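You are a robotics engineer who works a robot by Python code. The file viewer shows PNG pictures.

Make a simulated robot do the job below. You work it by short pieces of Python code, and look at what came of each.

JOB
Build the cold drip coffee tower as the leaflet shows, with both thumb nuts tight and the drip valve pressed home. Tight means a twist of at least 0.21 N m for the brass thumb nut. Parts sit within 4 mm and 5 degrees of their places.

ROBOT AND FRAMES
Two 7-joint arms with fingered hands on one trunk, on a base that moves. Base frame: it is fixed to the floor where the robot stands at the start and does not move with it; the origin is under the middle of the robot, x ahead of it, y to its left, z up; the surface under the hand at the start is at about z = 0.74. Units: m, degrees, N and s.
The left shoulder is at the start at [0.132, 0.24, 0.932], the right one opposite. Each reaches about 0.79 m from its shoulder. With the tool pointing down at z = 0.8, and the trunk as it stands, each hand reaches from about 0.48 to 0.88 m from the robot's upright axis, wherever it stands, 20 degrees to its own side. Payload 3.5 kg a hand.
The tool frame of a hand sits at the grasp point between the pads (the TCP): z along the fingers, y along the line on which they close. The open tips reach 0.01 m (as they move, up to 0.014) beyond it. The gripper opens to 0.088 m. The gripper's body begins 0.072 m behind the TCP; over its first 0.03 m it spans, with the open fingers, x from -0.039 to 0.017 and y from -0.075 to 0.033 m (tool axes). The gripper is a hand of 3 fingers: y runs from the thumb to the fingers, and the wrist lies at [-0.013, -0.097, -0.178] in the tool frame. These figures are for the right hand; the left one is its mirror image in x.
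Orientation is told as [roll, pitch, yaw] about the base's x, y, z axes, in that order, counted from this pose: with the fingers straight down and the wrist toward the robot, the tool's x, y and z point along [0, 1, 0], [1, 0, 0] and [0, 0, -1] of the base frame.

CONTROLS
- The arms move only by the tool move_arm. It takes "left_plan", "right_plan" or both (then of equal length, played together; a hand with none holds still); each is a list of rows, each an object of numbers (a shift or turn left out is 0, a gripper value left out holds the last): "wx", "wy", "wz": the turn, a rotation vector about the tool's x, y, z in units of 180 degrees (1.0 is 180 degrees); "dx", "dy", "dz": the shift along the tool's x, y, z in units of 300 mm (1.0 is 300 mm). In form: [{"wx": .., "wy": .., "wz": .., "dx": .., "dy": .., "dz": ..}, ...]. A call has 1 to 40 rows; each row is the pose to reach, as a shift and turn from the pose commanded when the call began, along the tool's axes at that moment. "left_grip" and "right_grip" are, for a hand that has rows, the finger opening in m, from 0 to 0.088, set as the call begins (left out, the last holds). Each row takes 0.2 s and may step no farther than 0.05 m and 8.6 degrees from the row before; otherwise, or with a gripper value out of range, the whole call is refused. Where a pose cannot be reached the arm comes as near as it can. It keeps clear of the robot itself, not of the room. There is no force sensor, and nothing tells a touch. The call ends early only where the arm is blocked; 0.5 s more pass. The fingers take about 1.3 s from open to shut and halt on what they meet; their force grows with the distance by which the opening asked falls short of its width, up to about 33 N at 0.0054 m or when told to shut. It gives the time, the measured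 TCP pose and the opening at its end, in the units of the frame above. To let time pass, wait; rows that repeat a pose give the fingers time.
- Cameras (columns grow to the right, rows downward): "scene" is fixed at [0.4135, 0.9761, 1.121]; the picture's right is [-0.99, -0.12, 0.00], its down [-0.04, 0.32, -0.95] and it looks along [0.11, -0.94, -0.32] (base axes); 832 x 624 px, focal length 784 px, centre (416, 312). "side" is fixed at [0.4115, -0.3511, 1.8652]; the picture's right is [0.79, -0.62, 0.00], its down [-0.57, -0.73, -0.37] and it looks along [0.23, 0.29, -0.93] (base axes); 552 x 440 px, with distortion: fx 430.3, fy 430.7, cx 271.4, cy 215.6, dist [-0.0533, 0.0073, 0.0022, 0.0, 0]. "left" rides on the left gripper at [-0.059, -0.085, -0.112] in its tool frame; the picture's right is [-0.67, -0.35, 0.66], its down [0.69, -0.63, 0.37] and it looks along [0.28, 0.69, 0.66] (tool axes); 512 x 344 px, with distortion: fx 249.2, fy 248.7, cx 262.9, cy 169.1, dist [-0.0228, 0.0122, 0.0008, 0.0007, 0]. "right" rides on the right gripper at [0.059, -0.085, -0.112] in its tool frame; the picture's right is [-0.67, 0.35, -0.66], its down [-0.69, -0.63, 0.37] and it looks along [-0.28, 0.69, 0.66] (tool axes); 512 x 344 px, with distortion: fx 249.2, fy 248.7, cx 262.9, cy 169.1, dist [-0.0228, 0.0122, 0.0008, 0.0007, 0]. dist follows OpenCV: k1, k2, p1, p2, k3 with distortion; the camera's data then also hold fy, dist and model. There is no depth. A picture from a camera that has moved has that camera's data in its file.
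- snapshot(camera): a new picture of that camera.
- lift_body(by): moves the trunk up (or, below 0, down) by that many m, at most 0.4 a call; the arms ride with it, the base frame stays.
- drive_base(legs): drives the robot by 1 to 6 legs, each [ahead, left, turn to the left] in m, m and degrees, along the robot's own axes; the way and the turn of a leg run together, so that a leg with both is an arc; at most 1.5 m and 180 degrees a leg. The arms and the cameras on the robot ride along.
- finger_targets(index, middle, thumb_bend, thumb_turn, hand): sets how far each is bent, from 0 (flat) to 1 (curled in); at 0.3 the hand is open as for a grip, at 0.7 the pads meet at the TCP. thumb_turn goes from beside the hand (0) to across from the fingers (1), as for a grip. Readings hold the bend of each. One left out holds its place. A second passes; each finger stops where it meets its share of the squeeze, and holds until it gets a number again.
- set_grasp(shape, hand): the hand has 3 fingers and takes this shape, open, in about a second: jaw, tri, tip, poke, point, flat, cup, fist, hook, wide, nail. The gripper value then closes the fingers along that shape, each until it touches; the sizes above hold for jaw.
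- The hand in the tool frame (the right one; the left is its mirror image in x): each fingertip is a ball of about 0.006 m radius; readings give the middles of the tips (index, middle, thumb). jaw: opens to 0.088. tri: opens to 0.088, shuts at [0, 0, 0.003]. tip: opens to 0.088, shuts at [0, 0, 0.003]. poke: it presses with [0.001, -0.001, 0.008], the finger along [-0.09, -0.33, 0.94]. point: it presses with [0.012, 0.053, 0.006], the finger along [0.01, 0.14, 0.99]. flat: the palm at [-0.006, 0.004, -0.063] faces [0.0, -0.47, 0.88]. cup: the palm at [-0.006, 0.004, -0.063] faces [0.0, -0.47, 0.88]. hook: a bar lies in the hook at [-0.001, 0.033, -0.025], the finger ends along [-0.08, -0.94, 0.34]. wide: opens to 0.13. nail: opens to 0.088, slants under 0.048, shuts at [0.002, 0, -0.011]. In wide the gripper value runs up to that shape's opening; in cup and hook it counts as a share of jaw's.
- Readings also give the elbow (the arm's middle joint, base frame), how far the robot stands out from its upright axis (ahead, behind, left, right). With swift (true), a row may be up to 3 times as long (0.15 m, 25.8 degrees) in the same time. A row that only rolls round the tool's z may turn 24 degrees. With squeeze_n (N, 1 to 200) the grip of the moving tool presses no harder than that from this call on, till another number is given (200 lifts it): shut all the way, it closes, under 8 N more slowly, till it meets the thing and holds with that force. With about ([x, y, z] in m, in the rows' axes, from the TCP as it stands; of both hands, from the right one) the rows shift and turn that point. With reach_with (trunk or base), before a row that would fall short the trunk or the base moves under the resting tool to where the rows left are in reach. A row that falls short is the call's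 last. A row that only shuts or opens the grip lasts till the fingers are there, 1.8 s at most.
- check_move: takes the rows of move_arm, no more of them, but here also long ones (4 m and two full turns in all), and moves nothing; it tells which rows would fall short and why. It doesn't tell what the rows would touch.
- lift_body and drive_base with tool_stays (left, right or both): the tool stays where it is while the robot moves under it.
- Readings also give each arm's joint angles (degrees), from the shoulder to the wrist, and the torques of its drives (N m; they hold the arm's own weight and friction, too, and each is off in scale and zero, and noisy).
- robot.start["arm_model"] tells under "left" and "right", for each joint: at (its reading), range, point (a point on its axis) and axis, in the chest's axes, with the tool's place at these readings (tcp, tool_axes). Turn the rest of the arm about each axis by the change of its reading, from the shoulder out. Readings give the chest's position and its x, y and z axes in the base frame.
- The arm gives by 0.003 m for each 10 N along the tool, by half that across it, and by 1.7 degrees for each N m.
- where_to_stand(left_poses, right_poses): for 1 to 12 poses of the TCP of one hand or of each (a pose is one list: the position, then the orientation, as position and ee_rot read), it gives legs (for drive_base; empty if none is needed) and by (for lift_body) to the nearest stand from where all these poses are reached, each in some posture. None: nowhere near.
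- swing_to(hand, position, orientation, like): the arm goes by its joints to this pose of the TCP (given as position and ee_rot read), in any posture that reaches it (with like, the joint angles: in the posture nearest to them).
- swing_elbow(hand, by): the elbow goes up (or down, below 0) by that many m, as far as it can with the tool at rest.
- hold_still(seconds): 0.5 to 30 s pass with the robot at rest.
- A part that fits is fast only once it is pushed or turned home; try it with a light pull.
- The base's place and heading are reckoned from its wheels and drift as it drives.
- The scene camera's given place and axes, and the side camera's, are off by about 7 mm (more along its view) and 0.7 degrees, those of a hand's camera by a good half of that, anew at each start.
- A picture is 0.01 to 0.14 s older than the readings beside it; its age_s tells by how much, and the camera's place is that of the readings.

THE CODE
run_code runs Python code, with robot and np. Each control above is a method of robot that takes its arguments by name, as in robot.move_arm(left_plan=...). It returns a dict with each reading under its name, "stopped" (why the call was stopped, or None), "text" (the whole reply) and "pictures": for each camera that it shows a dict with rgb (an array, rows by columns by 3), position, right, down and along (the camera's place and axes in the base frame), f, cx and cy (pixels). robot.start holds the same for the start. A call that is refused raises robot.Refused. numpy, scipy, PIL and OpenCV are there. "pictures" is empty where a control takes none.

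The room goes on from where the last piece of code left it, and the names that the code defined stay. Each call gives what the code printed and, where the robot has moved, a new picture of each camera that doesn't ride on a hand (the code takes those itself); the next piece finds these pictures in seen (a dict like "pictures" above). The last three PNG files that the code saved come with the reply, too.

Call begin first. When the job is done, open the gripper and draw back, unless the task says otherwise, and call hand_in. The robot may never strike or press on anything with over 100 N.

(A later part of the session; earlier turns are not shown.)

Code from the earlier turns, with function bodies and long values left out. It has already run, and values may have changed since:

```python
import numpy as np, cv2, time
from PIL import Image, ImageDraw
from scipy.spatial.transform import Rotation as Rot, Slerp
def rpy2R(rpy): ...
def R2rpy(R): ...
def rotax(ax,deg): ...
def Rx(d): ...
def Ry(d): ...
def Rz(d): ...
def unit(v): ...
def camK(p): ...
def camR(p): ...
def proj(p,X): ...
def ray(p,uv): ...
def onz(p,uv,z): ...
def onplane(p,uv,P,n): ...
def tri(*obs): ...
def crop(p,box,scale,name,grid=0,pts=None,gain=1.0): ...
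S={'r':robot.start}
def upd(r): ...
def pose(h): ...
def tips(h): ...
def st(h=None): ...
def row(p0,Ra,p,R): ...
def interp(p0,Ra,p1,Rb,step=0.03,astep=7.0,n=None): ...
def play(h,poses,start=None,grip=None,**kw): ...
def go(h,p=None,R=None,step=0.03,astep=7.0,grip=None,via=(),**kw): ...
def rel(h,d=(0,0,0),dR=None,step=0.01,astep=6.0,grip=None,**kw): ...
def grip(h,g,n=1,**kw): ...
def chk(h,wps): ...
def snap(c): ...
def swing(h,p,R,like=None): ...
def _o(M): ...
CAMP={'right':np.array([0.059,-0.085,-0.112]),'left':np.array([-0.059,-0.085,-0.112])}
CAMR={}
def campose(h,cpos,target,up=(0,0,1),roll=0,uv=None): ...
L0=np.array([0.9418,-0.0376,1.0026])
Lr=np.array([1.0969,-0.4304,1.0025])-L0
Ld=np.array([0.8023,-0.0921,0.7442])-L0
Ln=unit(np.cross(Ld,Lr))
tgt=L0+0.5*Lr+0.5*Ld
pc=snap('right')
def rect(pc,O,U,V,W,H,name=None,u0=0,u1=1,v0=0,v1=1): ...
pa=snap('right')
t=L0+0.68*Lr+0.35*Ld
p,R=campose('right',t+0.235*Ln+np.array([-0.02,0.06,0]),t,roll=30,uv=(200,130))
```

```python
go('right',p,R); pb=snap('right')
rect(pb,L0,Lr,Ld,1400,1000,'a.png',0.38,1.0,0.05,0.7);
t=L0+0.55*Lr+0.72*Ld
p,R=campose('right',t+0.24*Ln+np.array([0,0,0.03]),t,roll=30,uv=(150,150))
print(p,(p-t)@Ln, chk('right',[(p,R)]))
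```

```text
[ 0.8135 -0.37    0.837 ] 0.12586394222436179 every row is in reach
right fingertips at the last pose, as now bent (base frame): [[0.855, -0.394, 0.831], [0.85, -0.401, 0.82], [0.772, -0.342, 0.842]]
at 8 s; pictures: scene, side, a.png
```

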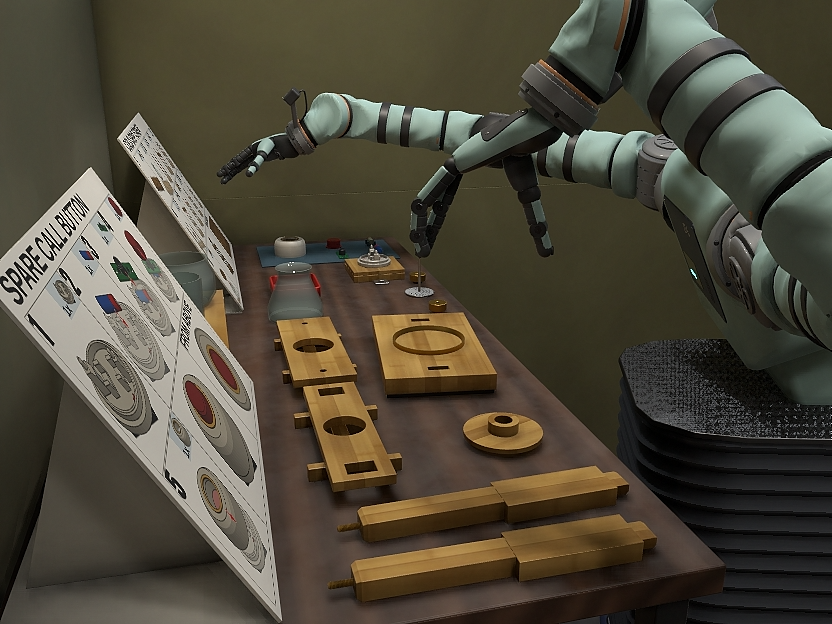

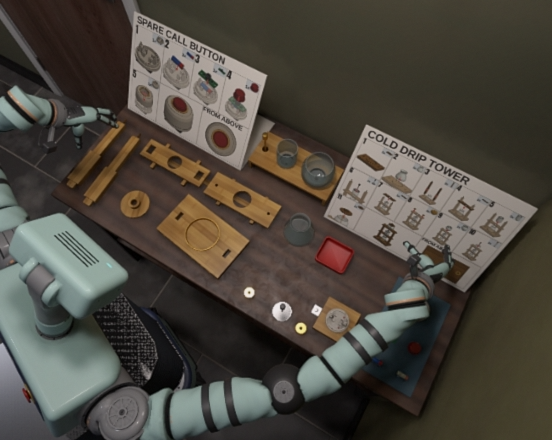

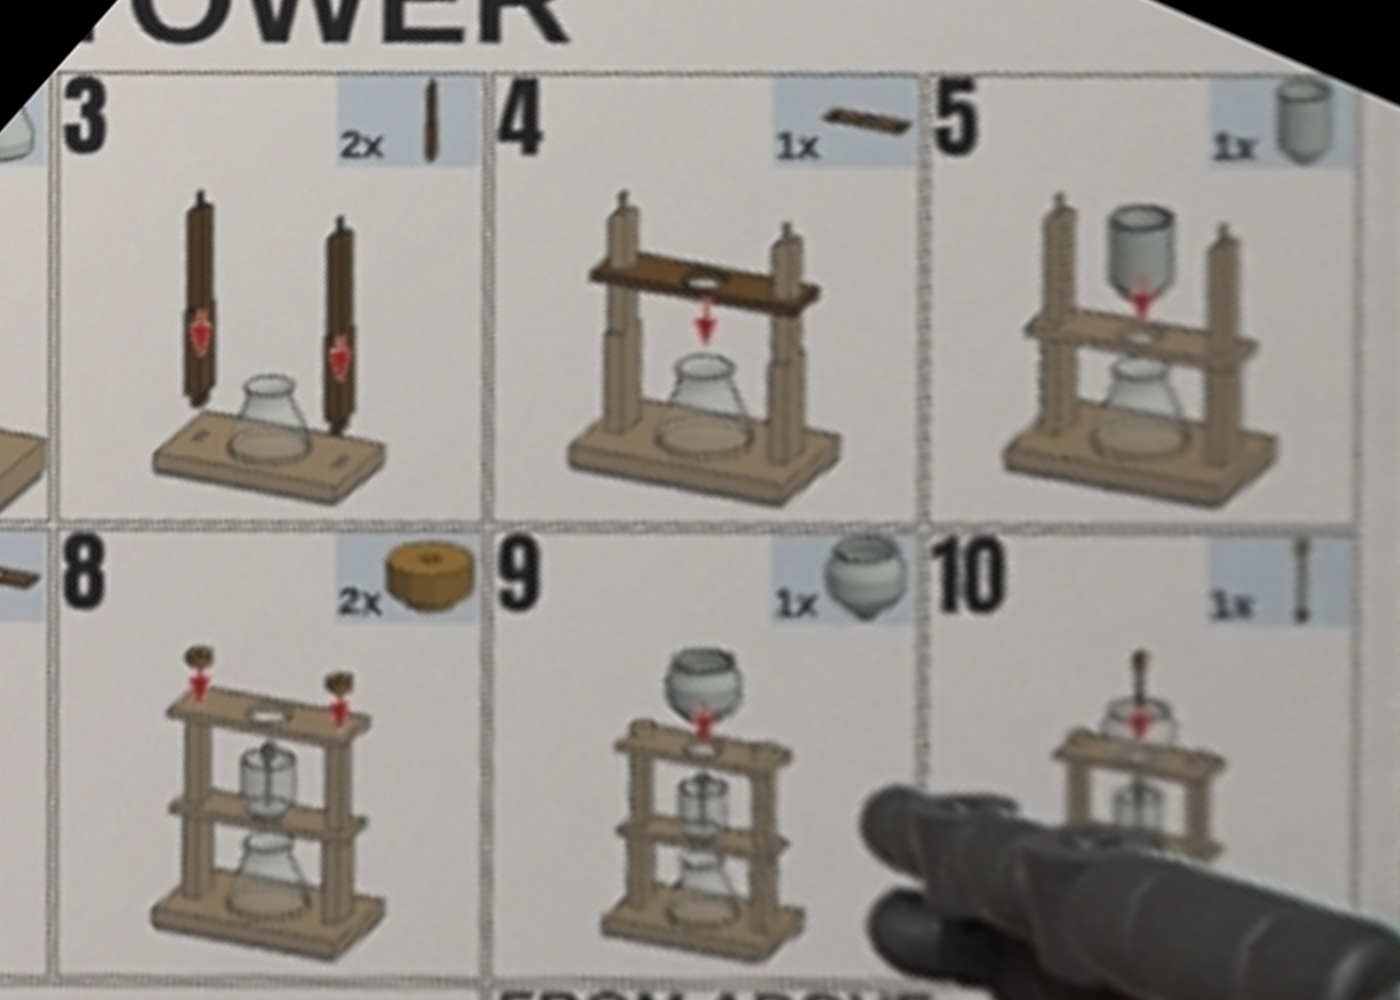

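```python
t=L0+0.58*Lr+0.78*Ld
p,R=campose('right',t+0.22*Ln+np.array([0,0,0.08]),t,roll=30,uv=(140,150))
print(p,(p-t)@Ln, chk('right',[(p,R)]))
if p[2]>0.84:
    go('right',p,R); pb2=snap('right')
    rect(pb2,L0,Lr,Ld,1500,900,'a.png',0.2,1.0,0.35,1.0);
```

```text
[ 0.8047 -0.3913  0.8513] 0.1468320554907623 every row is in reach
right fingertips at the last pose, as now bent (base frame): [[0.845, -0.417, 0.84], [0.838, -0.424, 0.831], [0.765, -0.361, 0.86]]
  off by [-2.2161  0.4547 -2.3618] mm 0.1 deg
at 10 s; pictures: scene, side, a.png
```

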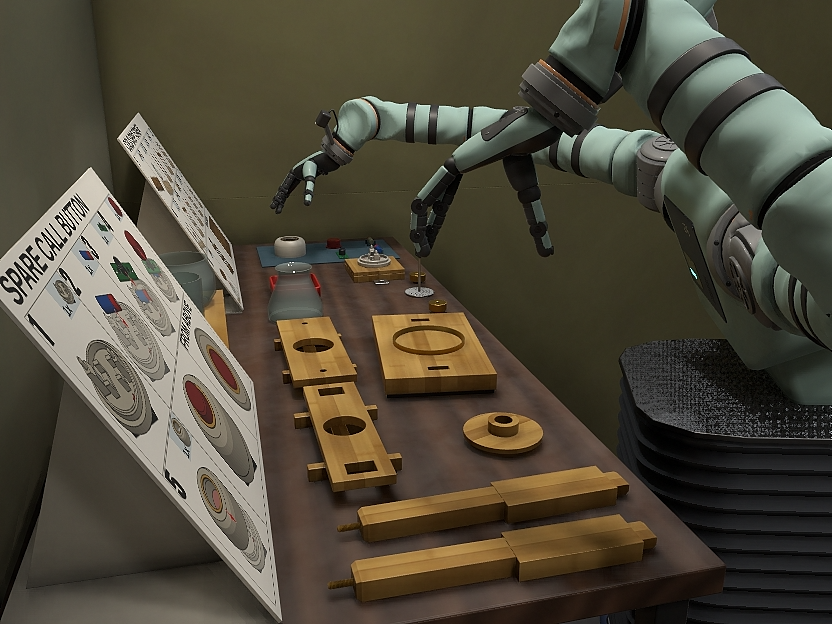

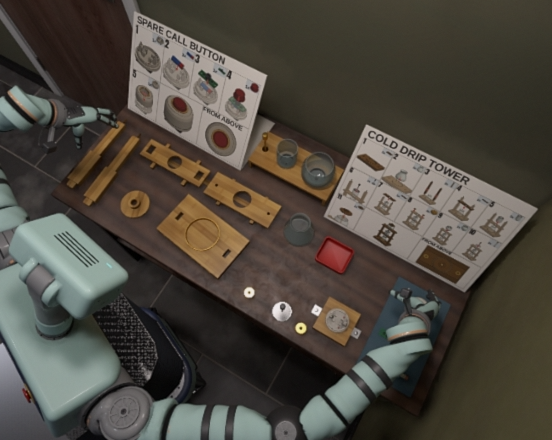

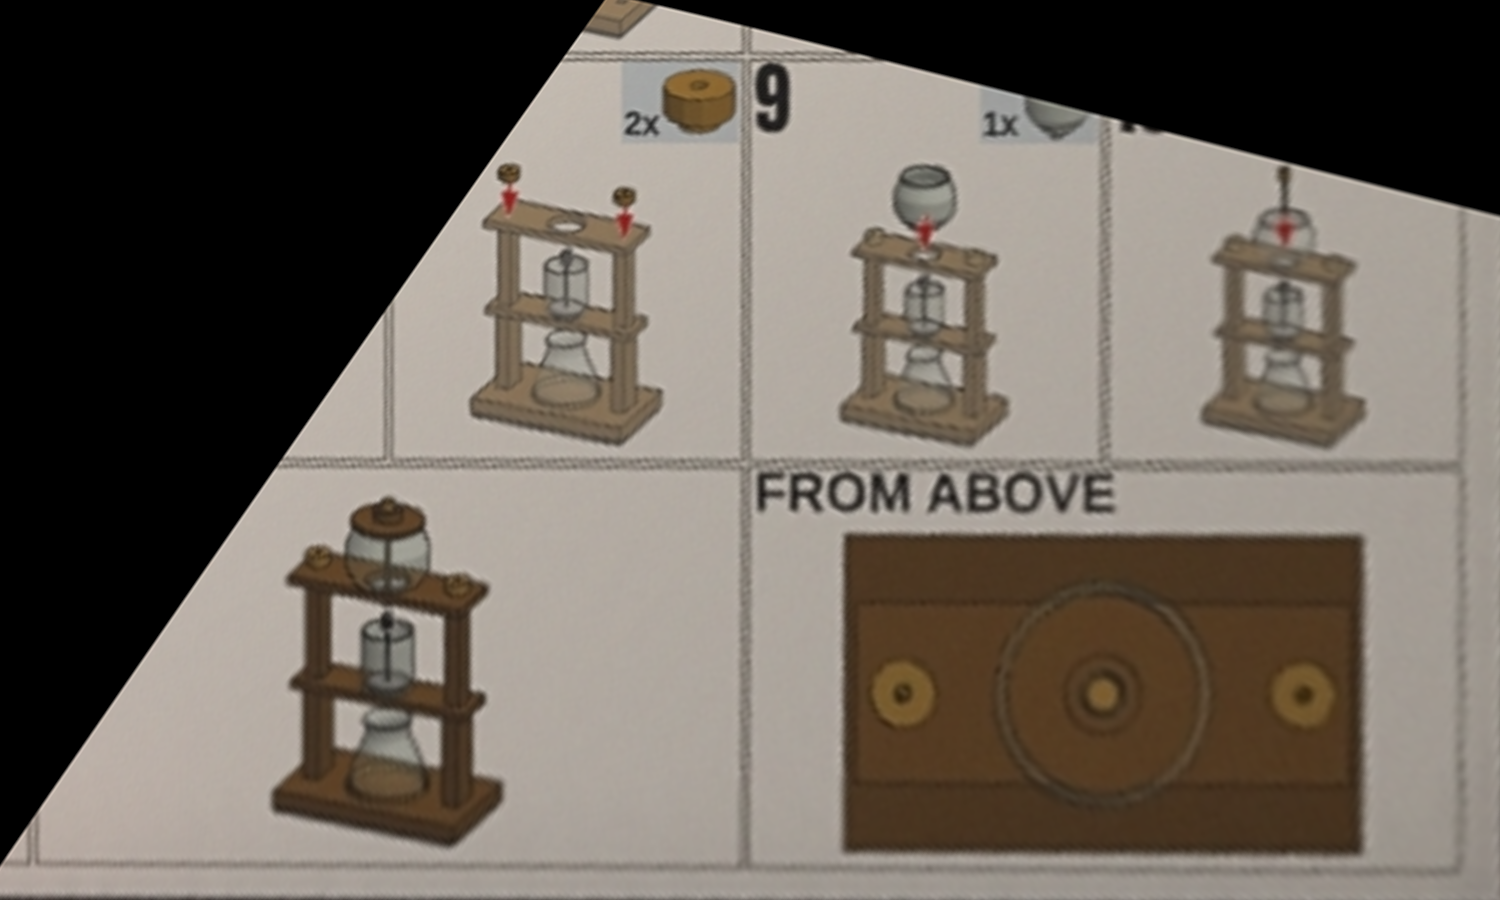

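```python
lib3 = r'''
from scipy.optimize import least_squares
AM=robot.start['arm_model']
def chest(r=None):
    r=r or S['r']; return np.array(r['chest position'],float), _o(np.array(r['chest axes'],float).T)
def _rod(a,t):
    K=np.array([[0,-a[2],a[1]],[a[2],0,-a[0]],[-a[1],a[0],0]]); return np.eye(3)+np.sin(t)*K+(1-np.cos(t))*K@K
_AX={h:[unit(a) for a in AM[h]['axis']] for h in AM}; _PT={h:np.array(AM[h]['point']) for h in AM}
_TA={h:_o(np.array(AM[h]['tool_axes']).T) for h in AM}
def fk(h,q,ch=None,full=False):
    m=AM[h]; cp,cR=ch or chest(); R=cR.copy(); t=cp.copy(); pts=[];axs=[]
    for i in range(7):
        a=_AX[h][i]; P=_PT[h][i]
        pts.append(R@P+t); axs.append(R@a)
        Q=_rod(a,np.radians(q[i]-m['at'][i])); t=t+R@(P-Q@P); R=R@Q
    p=R@np.array(m['tcp'])+t; Rt=R@_TA[h]
    return (p,Rt,np.array(pts),np.array(axs)) if full else (p,Rt)
def jac(h,q,ch=None):
    p,R,pts,axs=fk(h,q,ch,True); return np.r_[np.cross(axs,p-pts).T,axs.T]
def ik(h,p,R,q0,ch=None,it=60,marg=3,center=0.0):
    lo,hi=np.array(AM[h]['range']).T; q=np.array(q0,float); ch=ch or chest(); mid=(lo+hi)/2
    for k in range(it):
        pp,RR,pts,axs=fk(h,q,ch,True)
        e=np.r_[p-pp,0.25*Rot.from_matrix(R@RR.T).as_rotvec()]
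        if np.linalg.norm(e)<2e-4 and (center==0 or k>25): break
        J=np.r_[np.cross(axs,pp-pts).T,0.25*axs.T]
        w=np.ones(7)
        for _ in range(3):
            Jw=J*w; Ji=Jw.T@np.linalg.inv(Jw@Jw.T+1e-4*np.eye(6)); dq=np.degrees(Ji@e)*w
            if center and k<it-10:
                s=(q-mid)/((hi-lo)/2); dq+=(np.eye(7)-Ji@Jw)@(-center*s**5*10)*w
            bad=((q<=lo+marg+1e-6)&(dq<0))|((q>=hi-marg-1e-6)&(dq>0))
            if not (bad&(w>0)).any(): break
            w[bad]=0
        dq*=min(1,20/max(1e-9,np.abs(dq).max())); q=np.clip(q+dq,lo+marg,hi-marg)
    pp,RR=fk(h,q,ch)
    return q,np.linalg.norm(np.r_[p-pp,0.25*Rot.from_matrix(R@RR.T).as_rotvec()])
def margin(h,q):
    lo,hi=np.array(AM[h]['range']).T; return np.minimum(q-lo,hi-q).min()
def iks(h,p,R,ch=None,n=24,seed=0):
    lo,hi=np.array(AM[h]['range']).T; rg=np.random.default_rng(seed); out=[]
    for i in range(n):
        q,e=ik(h,np.array(p,float),R,rg.uniform(lo,hi),ch,center=1.0)
        if e<1e-3 and not any(np.abs(q-o).max()<25 for o in out): out.append(q)
    return sorted(out,key=lambda q:-margin(h,q))
def curq(h): return np.array(S['r'][h+'_joint angles'],float)
VIEWS=[]
def view(h,tag=''):
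    p=snap(h); p=dict(p); P,R=pose(h); p.update(h=h,P=P,R=R,q=curq(h),ch=chest(),tag=tag,tipsT=np.array(S['r'][h+'_fingertips'])); VIEWS.append(p); return p
'''
open('lib3.py','w').write(lib3); exec(lib3)
for h in ['left','right']:
    p,R=fk(h,curq(h)); P,Rm=pose(h); print(h,(p-P)*1000,np.degrees(Rot.from_matrix(R@Rm.T).as_rotvec()))
v=view('right'); print(v['R'].T@(v['position']-v['P']), np.degrees(Rot.from_matrix(v['R'].T@camR(v)@CAMR['right'].T).as_rotvec()))
go('right',[0.62,-0.25,0.98],rpy2R([10,0,-10]),via=[(np.array([0.74,-0.36,0.98]),None)]); st('right')
for i in range(3):
    v=view('right'); print(v['P'],v['R'].T@(v['position']-v['P']), np.degrees(Rot.from_matrix(v['R'].T@camR(v)@CAMR['right'].T).as_rotvec()))
    upd(robot.hold_still(seconds=0.5)); st('right')
crop(v,None,2,'a.png');
```

```text
left [-3.3561 -0.6303  2.7731] [ 0.0834 -0.1979 -0.0005]
right [-3.9771 -2.3108  3.8068] [ 0.0759 -0.2215  0.0157]
[ 0.058  -0.0841 -0.1121] [0.1322 0.0897 0.0212]
right p [0.6196, -0.2505, 0.9795] rpy [10.0, -0.2, -10.1] gap 0.0875 jaw bend [0.3, 0.3, 0.3, 0.97] 
   q [135.8, 87.2, -83.3, 103.6, -117.5, 90.6, -145.0] tq [9.66, -0.04, 5.68, -1.77, -0.13, -0.26, 0.03] elb [0.3068, -0.4613, 1.0769]
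   t 13.4 base [-0.0024, -0.0062, -0.2] chest [0.0991, -0.0, 0.9482]
[ 0.6196 -0.2505  0.9795] [ 0.0598 -0.0845 -0.1126] [0.1868 0.062  0.087 ]
right p [0.6196, -0.2505, 0.9797] rpy [10.1, -0.2, -10.1] gap 0.0875 jaw bend [0.3, 0.3, 0.3, 0.97] 
   q [135.8, 87.2, -83.3, 103.5, -117.4, 90.5, -145.1] tq [9.78, 0.35, 5.56, -1.92, -0.22, -0.26, 0.08] elb [0.3068, -0.4613, 1.0769]
   t 13.9 base [-0.0024, -0.0062, -0.2] chest [0.099, 0.0001, 0.9482]
[ 0.6196 -0.2505  0.9797] [ 0.0598 -0.0844 -0.1127] [0.2191 0.0299 0.1003]
right p [0.6196, -0.2505, 0.9797] rpy [10.1, -0.2, -10.1] gap 0.0875 jaw bend [0.3, 0.3, 0.3, 0.97] 
   q [135.7, 87.2, -83.3, 103.5, -117.4, 90.5, -145.1] tq [10.05, 0.48, 5.49, -1.68, -0.21, -0.25, 0.08] elb [0.3068, -0.4613, 1.0769]
   t 14.4 base [-0.0024, -0.0062, -0.2] chest [0.099, 0.0001, 0.9482]
[ 0.6196 -0.2505  0.9797] [ 0.0598 -0.0844 -0.1127] [0.2192 0.0371 0.1084]
right p [0.6196, -0.2505, 0.9797] rpy [10.1, -0.2, -10.1] gap 0.0875 jaw bend [0.3, 0.3, 0.3, 0.97] 
   q [135.7, 87.2, -83.3, 103.5, -117.4, 90.5, -145.1] tq [9.84, 0.12, 5.58, -1.86, -0.22, -0.26, 0.1] elb [0.3068, -0.4613, 1.0769]
   t 14.9 base [-0.0024, -0.0062, -0.2] chest [0.099, 0.0001, 0.9482]
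at 15 s; pictures: scene, side, a.png
```

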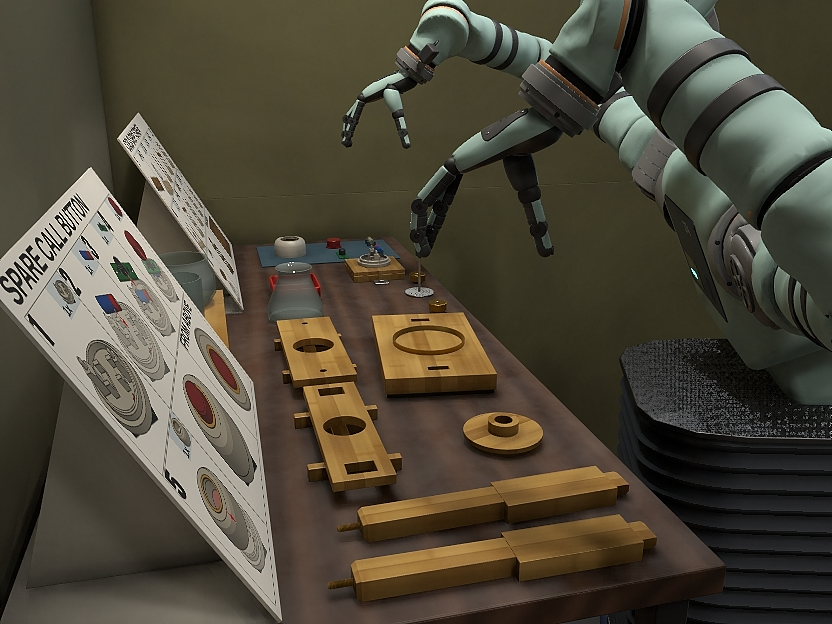

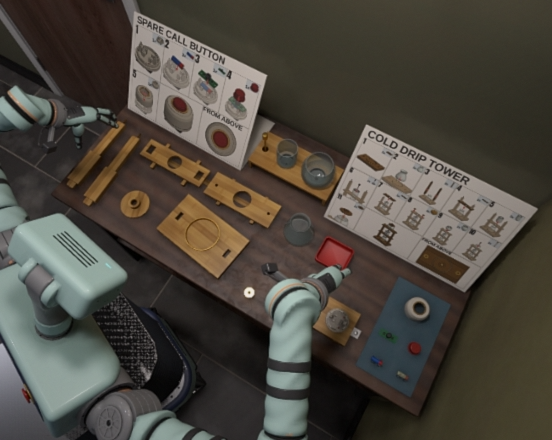

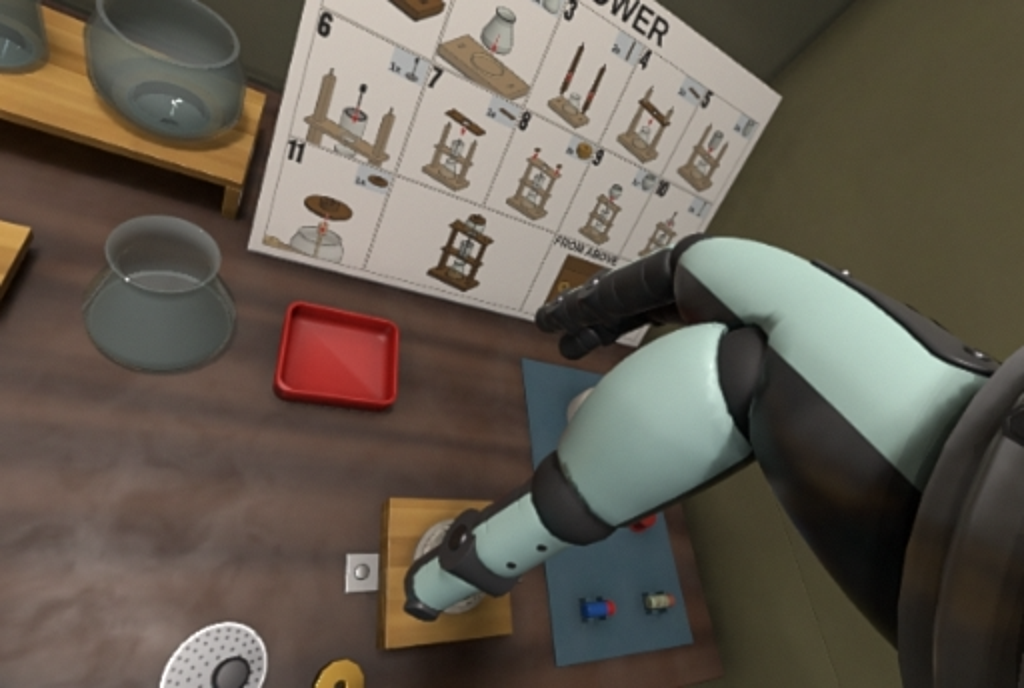

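```python
def lookpose(h,target,rpy,dist,uv=None):
    R=rpy2R(rpy); C=R@CAMR[h]
    if uv is None: uv=(170,150) if h=='right' else (350,150)
    v=C@unit([(uv[0]-262.9)/249.2,(uv[1]-169.1)/248.7,1])
    return np.array(target)-dist*v-R@CAMP[h],R
B=np.array([0.49,0.05,0.768])
cands=[(B,[0,20,0],0.27),(B,[20,20,20],0.27),(B,[20,15,60],0.28),(B,[0,30,90],0.28),(B+[0.05,0,0],[-10,10,45],0.32),(B+[0.08,0,0],[20,10,0],0.3),(B+[0.05,0,0],[25,25,-30],0.3)]
PR=[]
for t,rpy,d in cands:
    p,R=lookpose('right',t,rpy,d); PR.append((p,R)); print(p,rpy,[np.round(q) for q in iks('right',p,R,n=8)][:2])
print(chk('right',PR))
```

```text
[ 0.4614 -0.0128  0.8944] [0, 20, 0] [array([ 139.,   52.,  -82.,  114., -111.,  103., -120.])]
[ 0.487  -0.0535  0.868 ] [20, 20, 20] [array([ 114.,   67.,  -65.,  118., -107.,   88., -136.])]
[ 0.5507 -0.0432  0.8732] [20, 15, 60] [array([ 160.,  -18.,  139.,   90.,  -48., -123.,  -37.])]
[0.5529 0.0429 0.9074] [0, 30, 90] [array([ 132.,   29.,  -74.,   69., -109.,  114.,  123.]), array([ 167.,   17., -142.,   68., -161.,  -80.,  -30.])]
[ 0.5165 -0.0252  0.9414] [-10, 10, 45] [array([ 145.,   58.,  -87.,  109., -104.,   85., -169.])]
[ 0.502  -0.0551  0.8854] [20, 10, 0] [array([ 122.,   70.,  -71.,  127., -121.,   87., -108.])]
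[ 0.4491 -0.0288  0.8904] [25, 25, -30] [array([ 124.,   63.,  -66.,  132., -120.,  103.,  -70.])]
right hand would fall short: row 3, 4, 5 (row 3: joint 7 at its end (1 is at the shoulder); short by 0.025 m and 15.0 degrees; another posture of the arm reaches the last pose; with reach_with the robot looks for a place from which the rows are in reach)
right fingertips at the last pose, as now bent (base frame): [[0.491, -0.048, 0.87], [0.483, -0.057, 0.864], [0.41, -0.007, 0.911]]
at 15 s; pictures: scene, side
```

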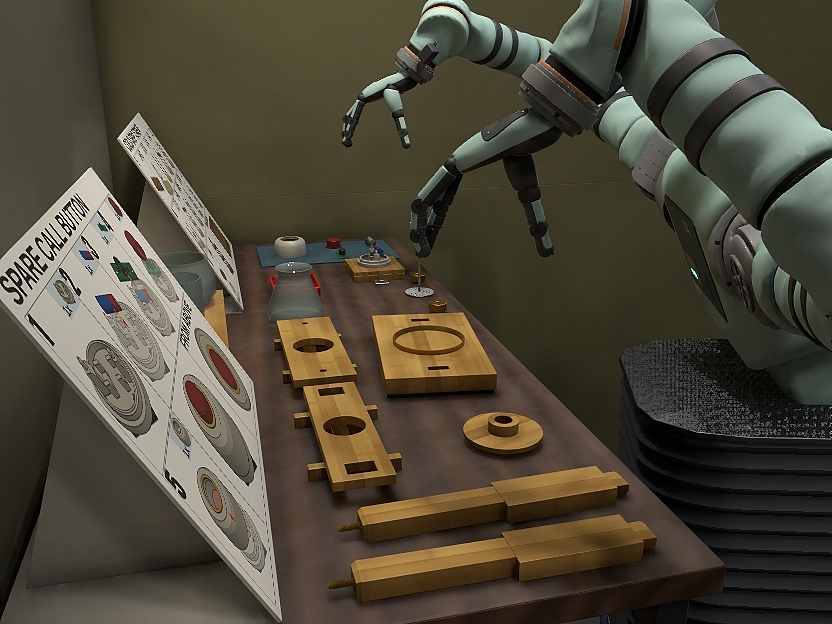

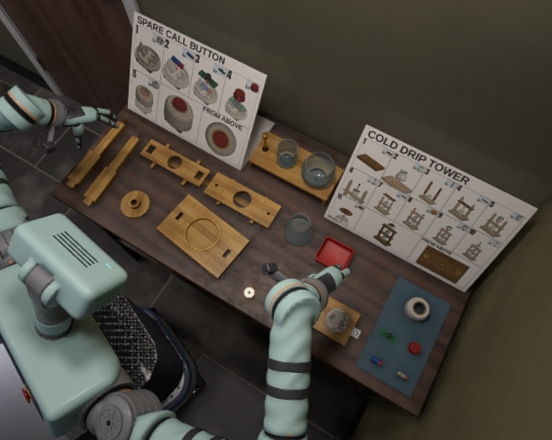

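```python
cands=[(B+[0.05,0,0],[-10,10,35],0.32),(B,[20,20,20],0.27),(B,[0,25,0],0.27),(B+[0.08,0,0],[20,10,0],0.31),(B+[0.05,0,0],[25,25,-30],0.3),(B+[0.03,0,0],[10,30,-60],0.28),(B+[0.03,0,0],[0,25,-85],0.28)]
PR=[lookpose('right',t,rpy,d) for t,rpy,d in cands]
for p,R in PR: print(p)
txt=chk('right',PR); print(txt)
if 'every row' in txt:
    for p,R in PR:
        go('right',p,R); v=view('right','cal'); st('right')
    def sheet(vs,name,cols=3,s=1.0):
        ims=[crop(v,None,s,None) if not isinstance(v,Image.Image) else v for v in vs]; w=max(i.size[0] for i in ims); h=max(i.size[1] for i in ims)
        out=Image.new('RGB',(w*min(cols,len(ims)),h*((len(ims)+cols-1)//cols)))
        for i,im in enumerate(ims): out.paste(im,((i%cols)*w,(i//cols)*h))
        out.save(name)
    sheet(VIEWS[-7:],'a.png')
```

```text
[ 0.5038 -0.0199  0.9414]
[ 0.487  -0.0535  0.868 ]
[ 0.4725 -0.0128  0.8964]
[ 0.4977 -0.058   0.894 ]
[ 0.4491 -0.0288  0.8904]
[0.442  0.0205 0.8964]
[0.4556 0.0637 0.9062]
every row is in reach
right fingertips at the last pose, as now bent (base frame): [[0.465, 0.019, 0.884], [0.451, 0.018, 0.883], [0.452, 0.108, 0.926]]
right p [0.505, -0.0204, 0.9437] rpy [-9.9, 10.0, 35.3] gap 0.0875 jaw bend [0.3, 0.3, 0.3, 0.97] 
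   q [143.4, 55.7, -81.9, 110.8, -111.3, 94.4, -159.3] tq [11.9, 2.43, 5.44, -2.57, -0.15, -0.1, 0.04] elb [0.3903, -0.3248, 1.1225]
   t 17.9 base [-0.0024, -0.0062, -0.2] chest [0.1003, 0.0007, 0.9498]
right p [0.4866, -0.0533, 0.8667] rpy [19.8, 19.9, 19.8] gap 0.0875 jaw bend [0.3, 0.3, 0.3, 0.97] 
   q [121.0, 69.3, -73.8, 119.9, -101.8, 80.5, -133.4] tq [11.93, 2.35, 5.44, -1.53, -0.12, -0.11, 0.03] elb [0.3872, -0.41, 1.0427]
   t 19.6 base [-0.0024, -0.0062, -0.2] chest [0.1004, 0.0004, 0.9498]
right p [0.4726, -0.0128, 0.896] rpy [0.0, 25.2, 0.0] gap 0.0875 jaw bend [0.3, 0.3, 0.3, 0.97] 
   q [138.8, 51.7, -82.8, 108.9, -106.3, 104.2, -126.1] tq [11.76, 3.32, 5.4, -1.82, -0.16, -0.1, 0.07] elb [0.4118, -0.3136, 1.1044]
   t 20.9 base [-0.0024, -0.0062, -0.2] chest [0.1004, 0.0006, 0.9498]
right p [0.4968, -0.0597, 0.894] rpy [20.1, 9.7, -0.1] gap 0.0875 jaw bend [0.3, 0.3, 0.3, 0.97] 
   q [127.2, 72.4, -74.6, 128.5, -117.4, 84.5, -106.7] tq [10.35, 1.64, 4.84, -2.29, -0.2, -0.15, 0.02] elb [0.3709, -0.4136, 1.0638]
   t 22.1 base [-0.0024, -0.0062, -0.2] chest [0.0993, 0.0005, 0.9492]
right p [0.4491, -0.0278, 0.8903] rpy [24.5, 25.2, -30.4] gap 0.0875 jaw bend [0.3, 0.3, 0.3, 0.97] 
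   q [130.6, 64.6, -72.7, 132.2, -115.4, 97.0, -67.0] tq [10.61, 1.89, 4.73, -2.13, -0.23, -0.08, 0.01] elb [0.3925, -0.3795, 1.0747]
   t 23.7 base [-0.0024, -0.0062, -0.2] chest [0.0996, 0.0013, 0.948]
right p [0.4412, 0.0193, 0.8976] rpy [10.1, 30.2, -59.6] gap 0.0875 jaw bend [0.3, 0.3, 0.3, 0.97] 
   q [136.9, 47.7, -75.3, 116.2, -108.7, 111.7, -52.3] tq [10.95, 3.75, 5.3, -1.79, -0.19, -0.09, 0.0] elb [0.4195, -0.2924, 1.0948]
   t 24.9 base [-0.0024, -0.0062, -0.2] chest [0.0997, 0.0015, 0.948]
right p [0.4567, 0.0641, 0.9064] rpy [-0.1, 24.7, -84.9] gap 0.0875 jaw bend [0.3, 0.3, 0.3, 0.97] 
   q [142.8, 33.1, -81.4, 94.3, -104.3, 123.9, -47.2] tq [11.84, 5.27, 5.45, -2.17, -0.15, 0.02, 0.07] elb [0.4176, -0.2087, 1.1107]
   t 26.2 base [-0.0024, -0.0062, -0.2] chest [0.0993, 0.0029, 0.9484]
at 26 s; pictures: scene, side, a.png
```

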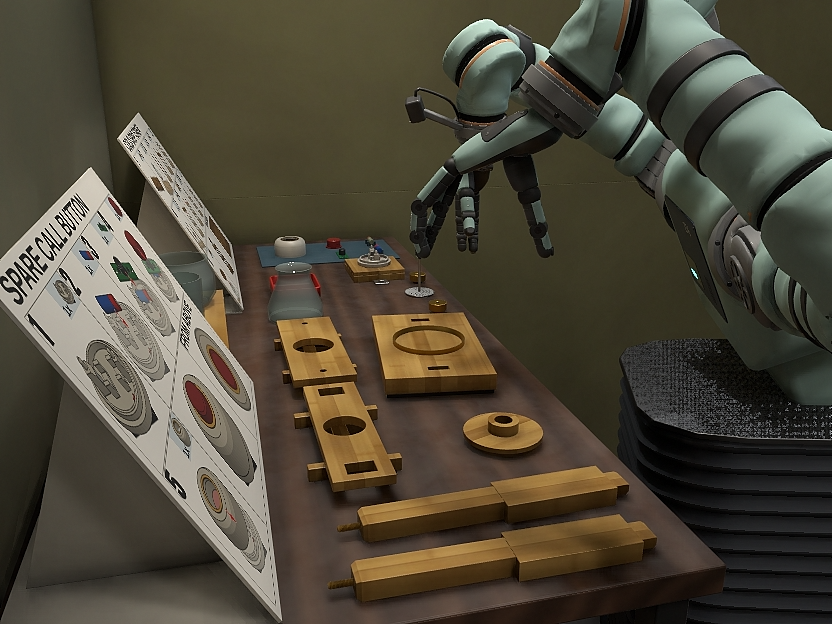

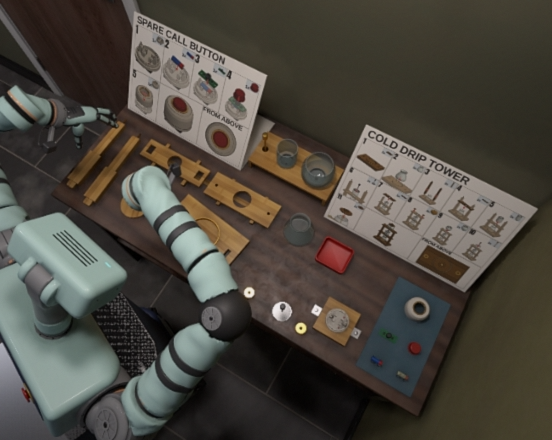

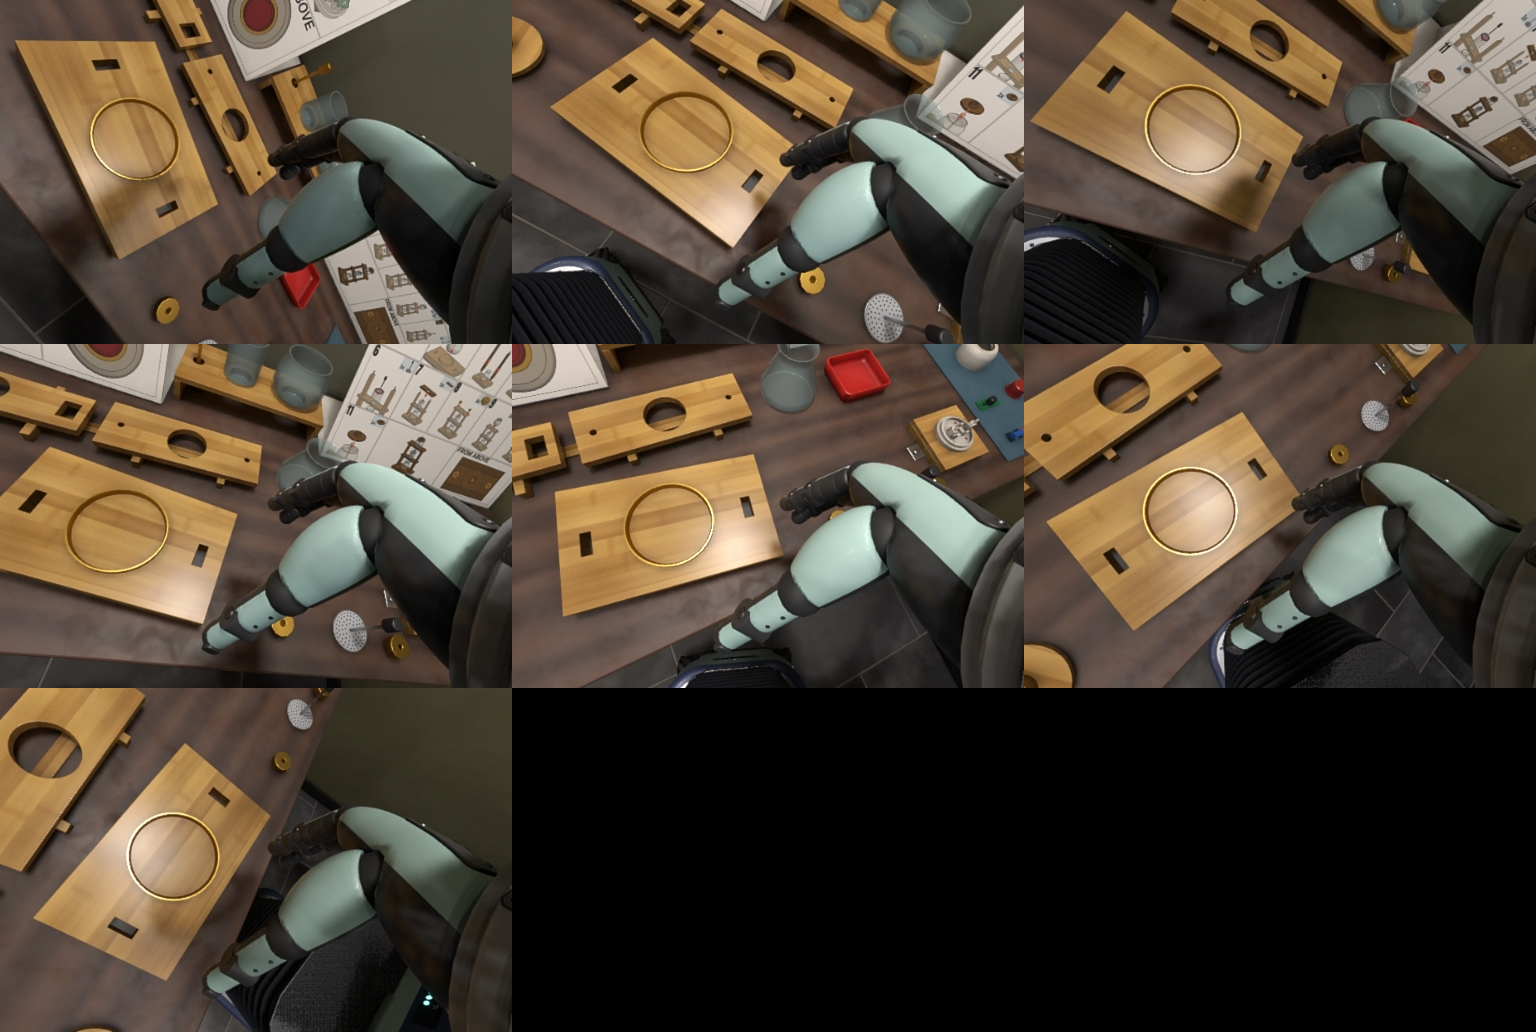

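```python
G=np.array([0.82,0.04,0.80])
cands=[(np.array([0.66,0.08,0.76]),[10,20,-30],0.29),(G,[10,0,-20],0.27),(G,[25,-10,0],0.26),(np.array([0.72,-0.08,0.78]),[20,0,0],0.25),(np.array([0.53,-0.21,0.76]),[10,20,-10],0.26),(np.array([0.53,-0.21,0.76]),[25,5,-20],0.27)]
PR=[lookpose('right',t,rpy,d) for t,rpy,d in cands]
for p,R in PR: print(p)
txt=chk('right',PR); print(txt)
```

```text
[0.585  0.0265 0.8936]
[ 0.7265 -0.0119  0.8964]
[ 0.7454 -0.0594  0.8527]
[ 0.6614 -0.1704  0.8456]
[ 0.4864 -0.2828  0.8651]
[ 0.4351 -0.285   0.8381]
right hand would fall short: row 6 (row 6: joint 4 at its end (1 is at the shoulder); short by 0.018 m and 9.0 degrees; the last pose is in reach with the trunk moved by -0.05 m; with reach_with the robot looks for a place from which the rows are in reach)
right fingertips at the last pose, as now bent (base frame): [[0.482, -0.296, 0.831], [0.478, -0.308, 0.824], [0.387, -0.267, 0.838]]
at 26 s; pictures: scene, side
```

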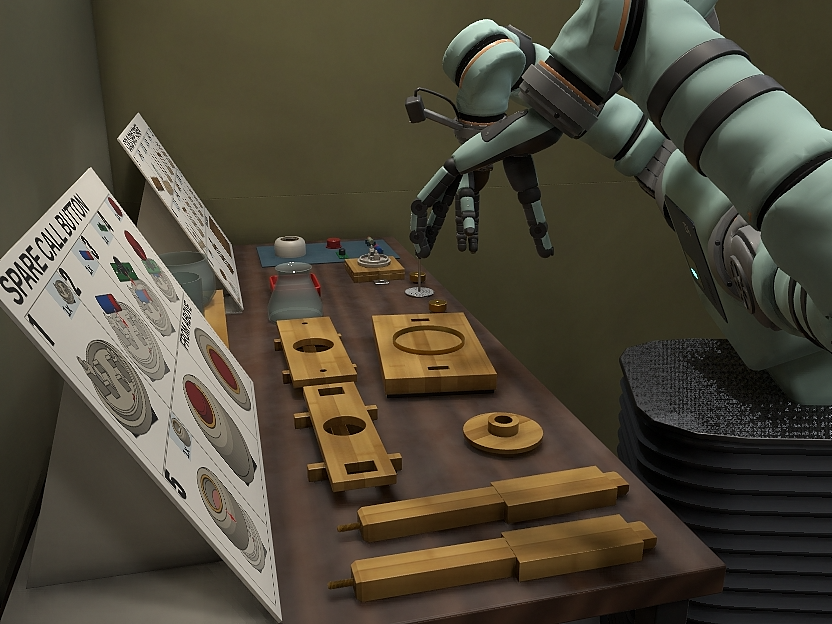

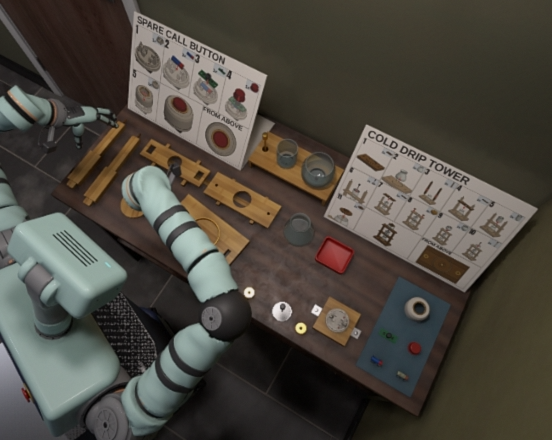

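```python
cands=[(np.array([0.66,0.08,0.76]),[10,20,-30],0.29),(G,[10,0,-20],0.28),(G,[22,-5,0],0.30),(np.array([0.72,-0.08,0.78]),[15,5,0],0.29),(np.array([0.53,-0.21,0.76]),[10,20,-10],0.285),(np.array([0.53,-0.21,0.76]),[5,25,25],0.28)]
PR=[lookpose('right',t,rpy,d) for t,rpy,d in cands]
PR=[(np.r_[p[:2],max(p[2],0.89)],R) for p,R in PR]
txt=chk('right',PR); print(txt)
if 'every row' in txt:
    for p,R in PR:
        go('right',p,R); v=view('right','parts')
    sheet(VIEWS[-6:],'a.png')
    go('right',[0.52,-0.33,0.98],rpy2R([10,10,0])); st('right')
```

```text
right hand would fall short: row 6 (row 6: joint 7 at its end (1 is at the shoulder); short by 0.024 m and 16.0 degrees; another posture of the arm reaches the last pose; with reach_with the robot looks for a place from which the rows are in reach)
right fingertips at the last pose, as now bent (base frame): [[0.577, -0.262, 0.868], [0.583, -0.275, 0.866], [0.498, -0.304, 0.91]]
at 26 s; pictures: scene, side
```

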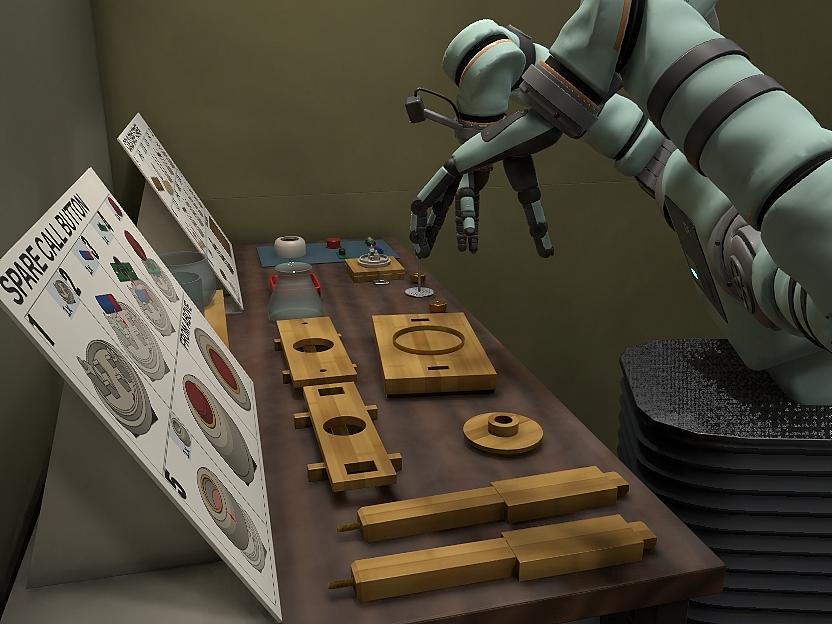

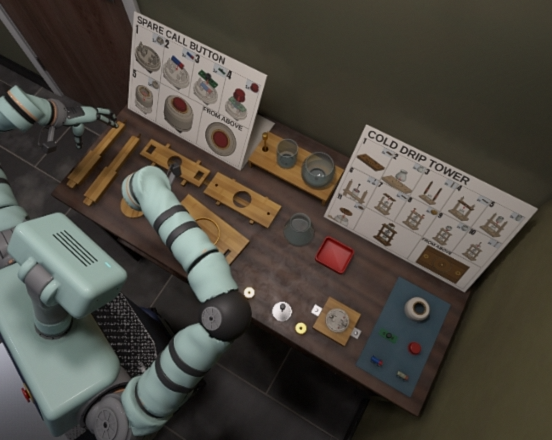

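```python
p,R=lookpose('right',np.array([0.53,-0.21,0.76]),[0,20,-60],0.26); PR[-1]=(np.r_[p[:2],max(p[2],0.89)],R)
txt=chk('right',PR); print(txt)
if 'every row' not in txt: PR=PR[:-1]
for p,R in PR:
    go('right',p,R); v=view('right','parts')
sheet(VIEWS[-len(PR):],'a.png')
go('right',[0.52,-0.33,0.98],rpy2R([10,10,-10])); st('right')
```

```text
every row is in reach
right fingertips at the last pose, as now bent (base frame): [[0.488, -0.255, 0.869], [0.477, -0.263, 0.867], [0.438, -0.177, 0.904]]
  off by [1.5365 2.0212 2.0571] mm 0.2 deg
  off by [-2.0648 -0.6621 -2.7207] mm 0.1 deg
  off by [1.3 1.6 2.5] mm 0.4 deg
right p [0.5213, -0.3284, 0.9825] rpy [10.0, 9.8, -9.7] gap 0.0879 jaw bend [0.3, 0.3, 0.3, 0.97] 
   q [138.6, 105.4, -82.2, 110.9, -109.9, 104.0, -161.4] tq [6.39, -1.51, 5.33, -1.46, -0.07, -0.22, 0.1] elb [0.2269, -0.5095, 1.0574]
   t 38.8 base [-0.0024, -0.0062, -0.2] chest [0.0995, -0.0007, 0.9484]
at 39 s; pictures: scene, side, a.png
```

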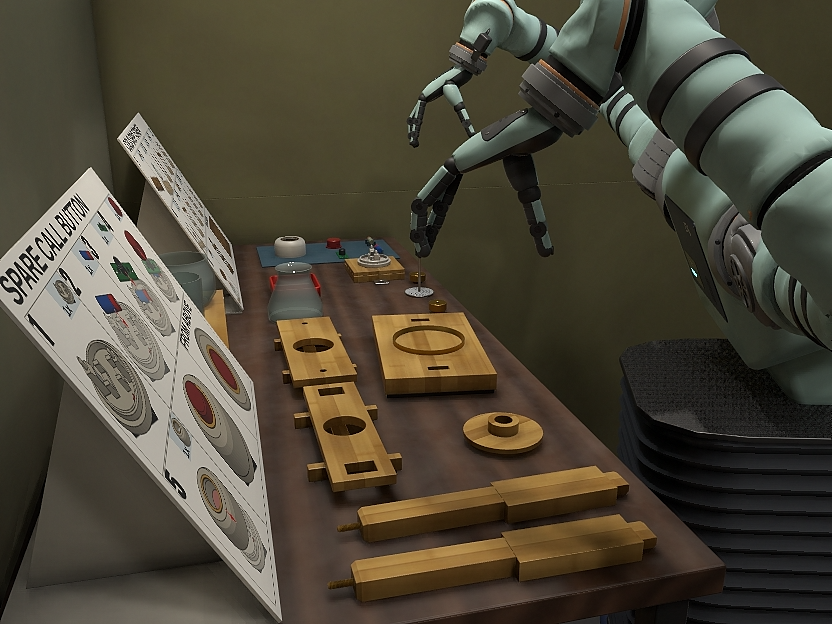

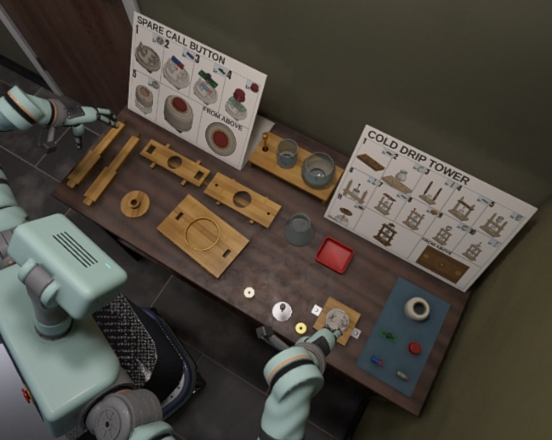

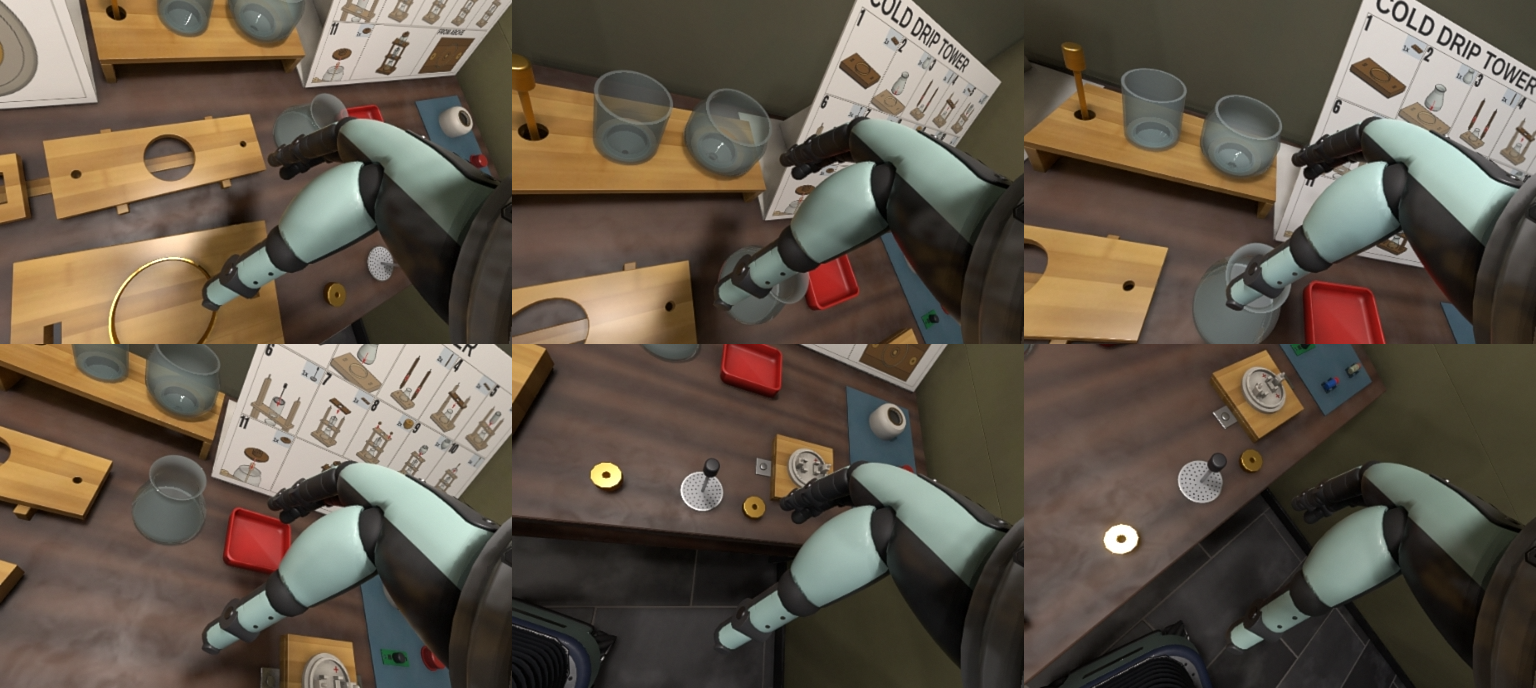

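```python
PO=np.array([0.42,0.40,0.76])
cands=[(PO,[0,20,0],0.29),(PO+[0.03,0,0],[0,15,50],0.27),(np.array([0.55,0.28,0.76]),[-10,20,20],0.28),(B+[0.05,0,0],[10,10,-35],0.32),(B,[-20,20,-20],0.27),(B,[0,25,0],0.27),(B+[0.08,0,0],[-20,10,0],0.31),(B+[0.05,0,0],[-25,25,30],0.3),(B+[0.03,0,0],[-10,30,60],0.28),(B+[0.03,0,0],[0,25,85],0.28)]
PL=[lookpose('left',t,rpy,d) for t,rpy,d in cands]
for p,R in PL: print(p,[np.round(q) for q in iks('left',p,R,n=10)][:3])
txt=chk('left',PL); print(txt)
```

```text
[0.3822 0.4598 0.9046] [array([ 150.,   20.,   98.,  120.,  -76., -103.,  -75.]), array([ -21.,   87.,   77.,  115., -126.,  129.,  154.]), array([ 94., 139., -62., 119., 144., -91.,  35.])]
[0.3765 0.4054 0.8821] [array([ -43.,   91.,   92.,  132., -132.,  127., -140.]), array([140.,  -0.,  91., 139., -70., -96., -33.])]
[0.4862 0.3406 0.8836] [array([  12.,  108.,   31.,  115., -107.,   98., -148.]), array([ 145.,   -2.,  105.,  121.,  -60., -108.,  -27.]), array([ 39., 130., -11., 117., 139., -71.,  73.])]
[0.4985 0.1198 0.9389] [array([ 139.,   75.,  -81.,  122., -110.,   94., -168.])]
[0.4827 0.1513 0.8681] [array([ 144.,   88., -106.,  123.,  133.,  -67.,   66.]), array([  98.,   83.,  -50.,  122., -103.,   92., -152.]), array([ 163.,  -20.,  131.,  122.,  -54., -115.,  -33.])]
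[0.4687 0.1097 0.8957] [array([ 133.,   70.,  -80.,  119., -109.,  107., -135.])]
[0.4939 0.1538 0.8934] [array([ -16.,  130.,   60.,  124.,  -93.,   62., -122.]), array([ 105.,   89.,  -53.,  131., -113.,   87., -125.])]
[0.4481 0.1235 0.8911] [array([-25., 131.,  76., 131., 126., -78., 142.]), array([-18., 132.,  68., 131., -95.,  75., -82.]), array([ 105.,   81.,  -46.,  138., -118.,  107.,  -86.])]
[0.4432 0.0745 0.8965] [array([ 124.,   64.,  -64.,  127., -116.,  122.,  -64.])]
[0.4584 0.0321 0.9055] [array([ 138.,   51.,  -80.,  110., -107.,  125.,  -50.])]
left hand would fall short: row 6, 9, 10 (row 6: joint 2 at its end (1 is at the shoulder); short by 0.006 m and 2.0 degrees; another posture of the arm reaches the last pose; with reach_with the robot looks for a place from which the rows are in reach)
left fingertips at the last pose, as now bent (base frame): [[0.467, 0.075, 0.885], [0.453, 0.077, 0.883], [0.454, -0.013, 0.927]]
at 39 s; pictures: scene, side
```

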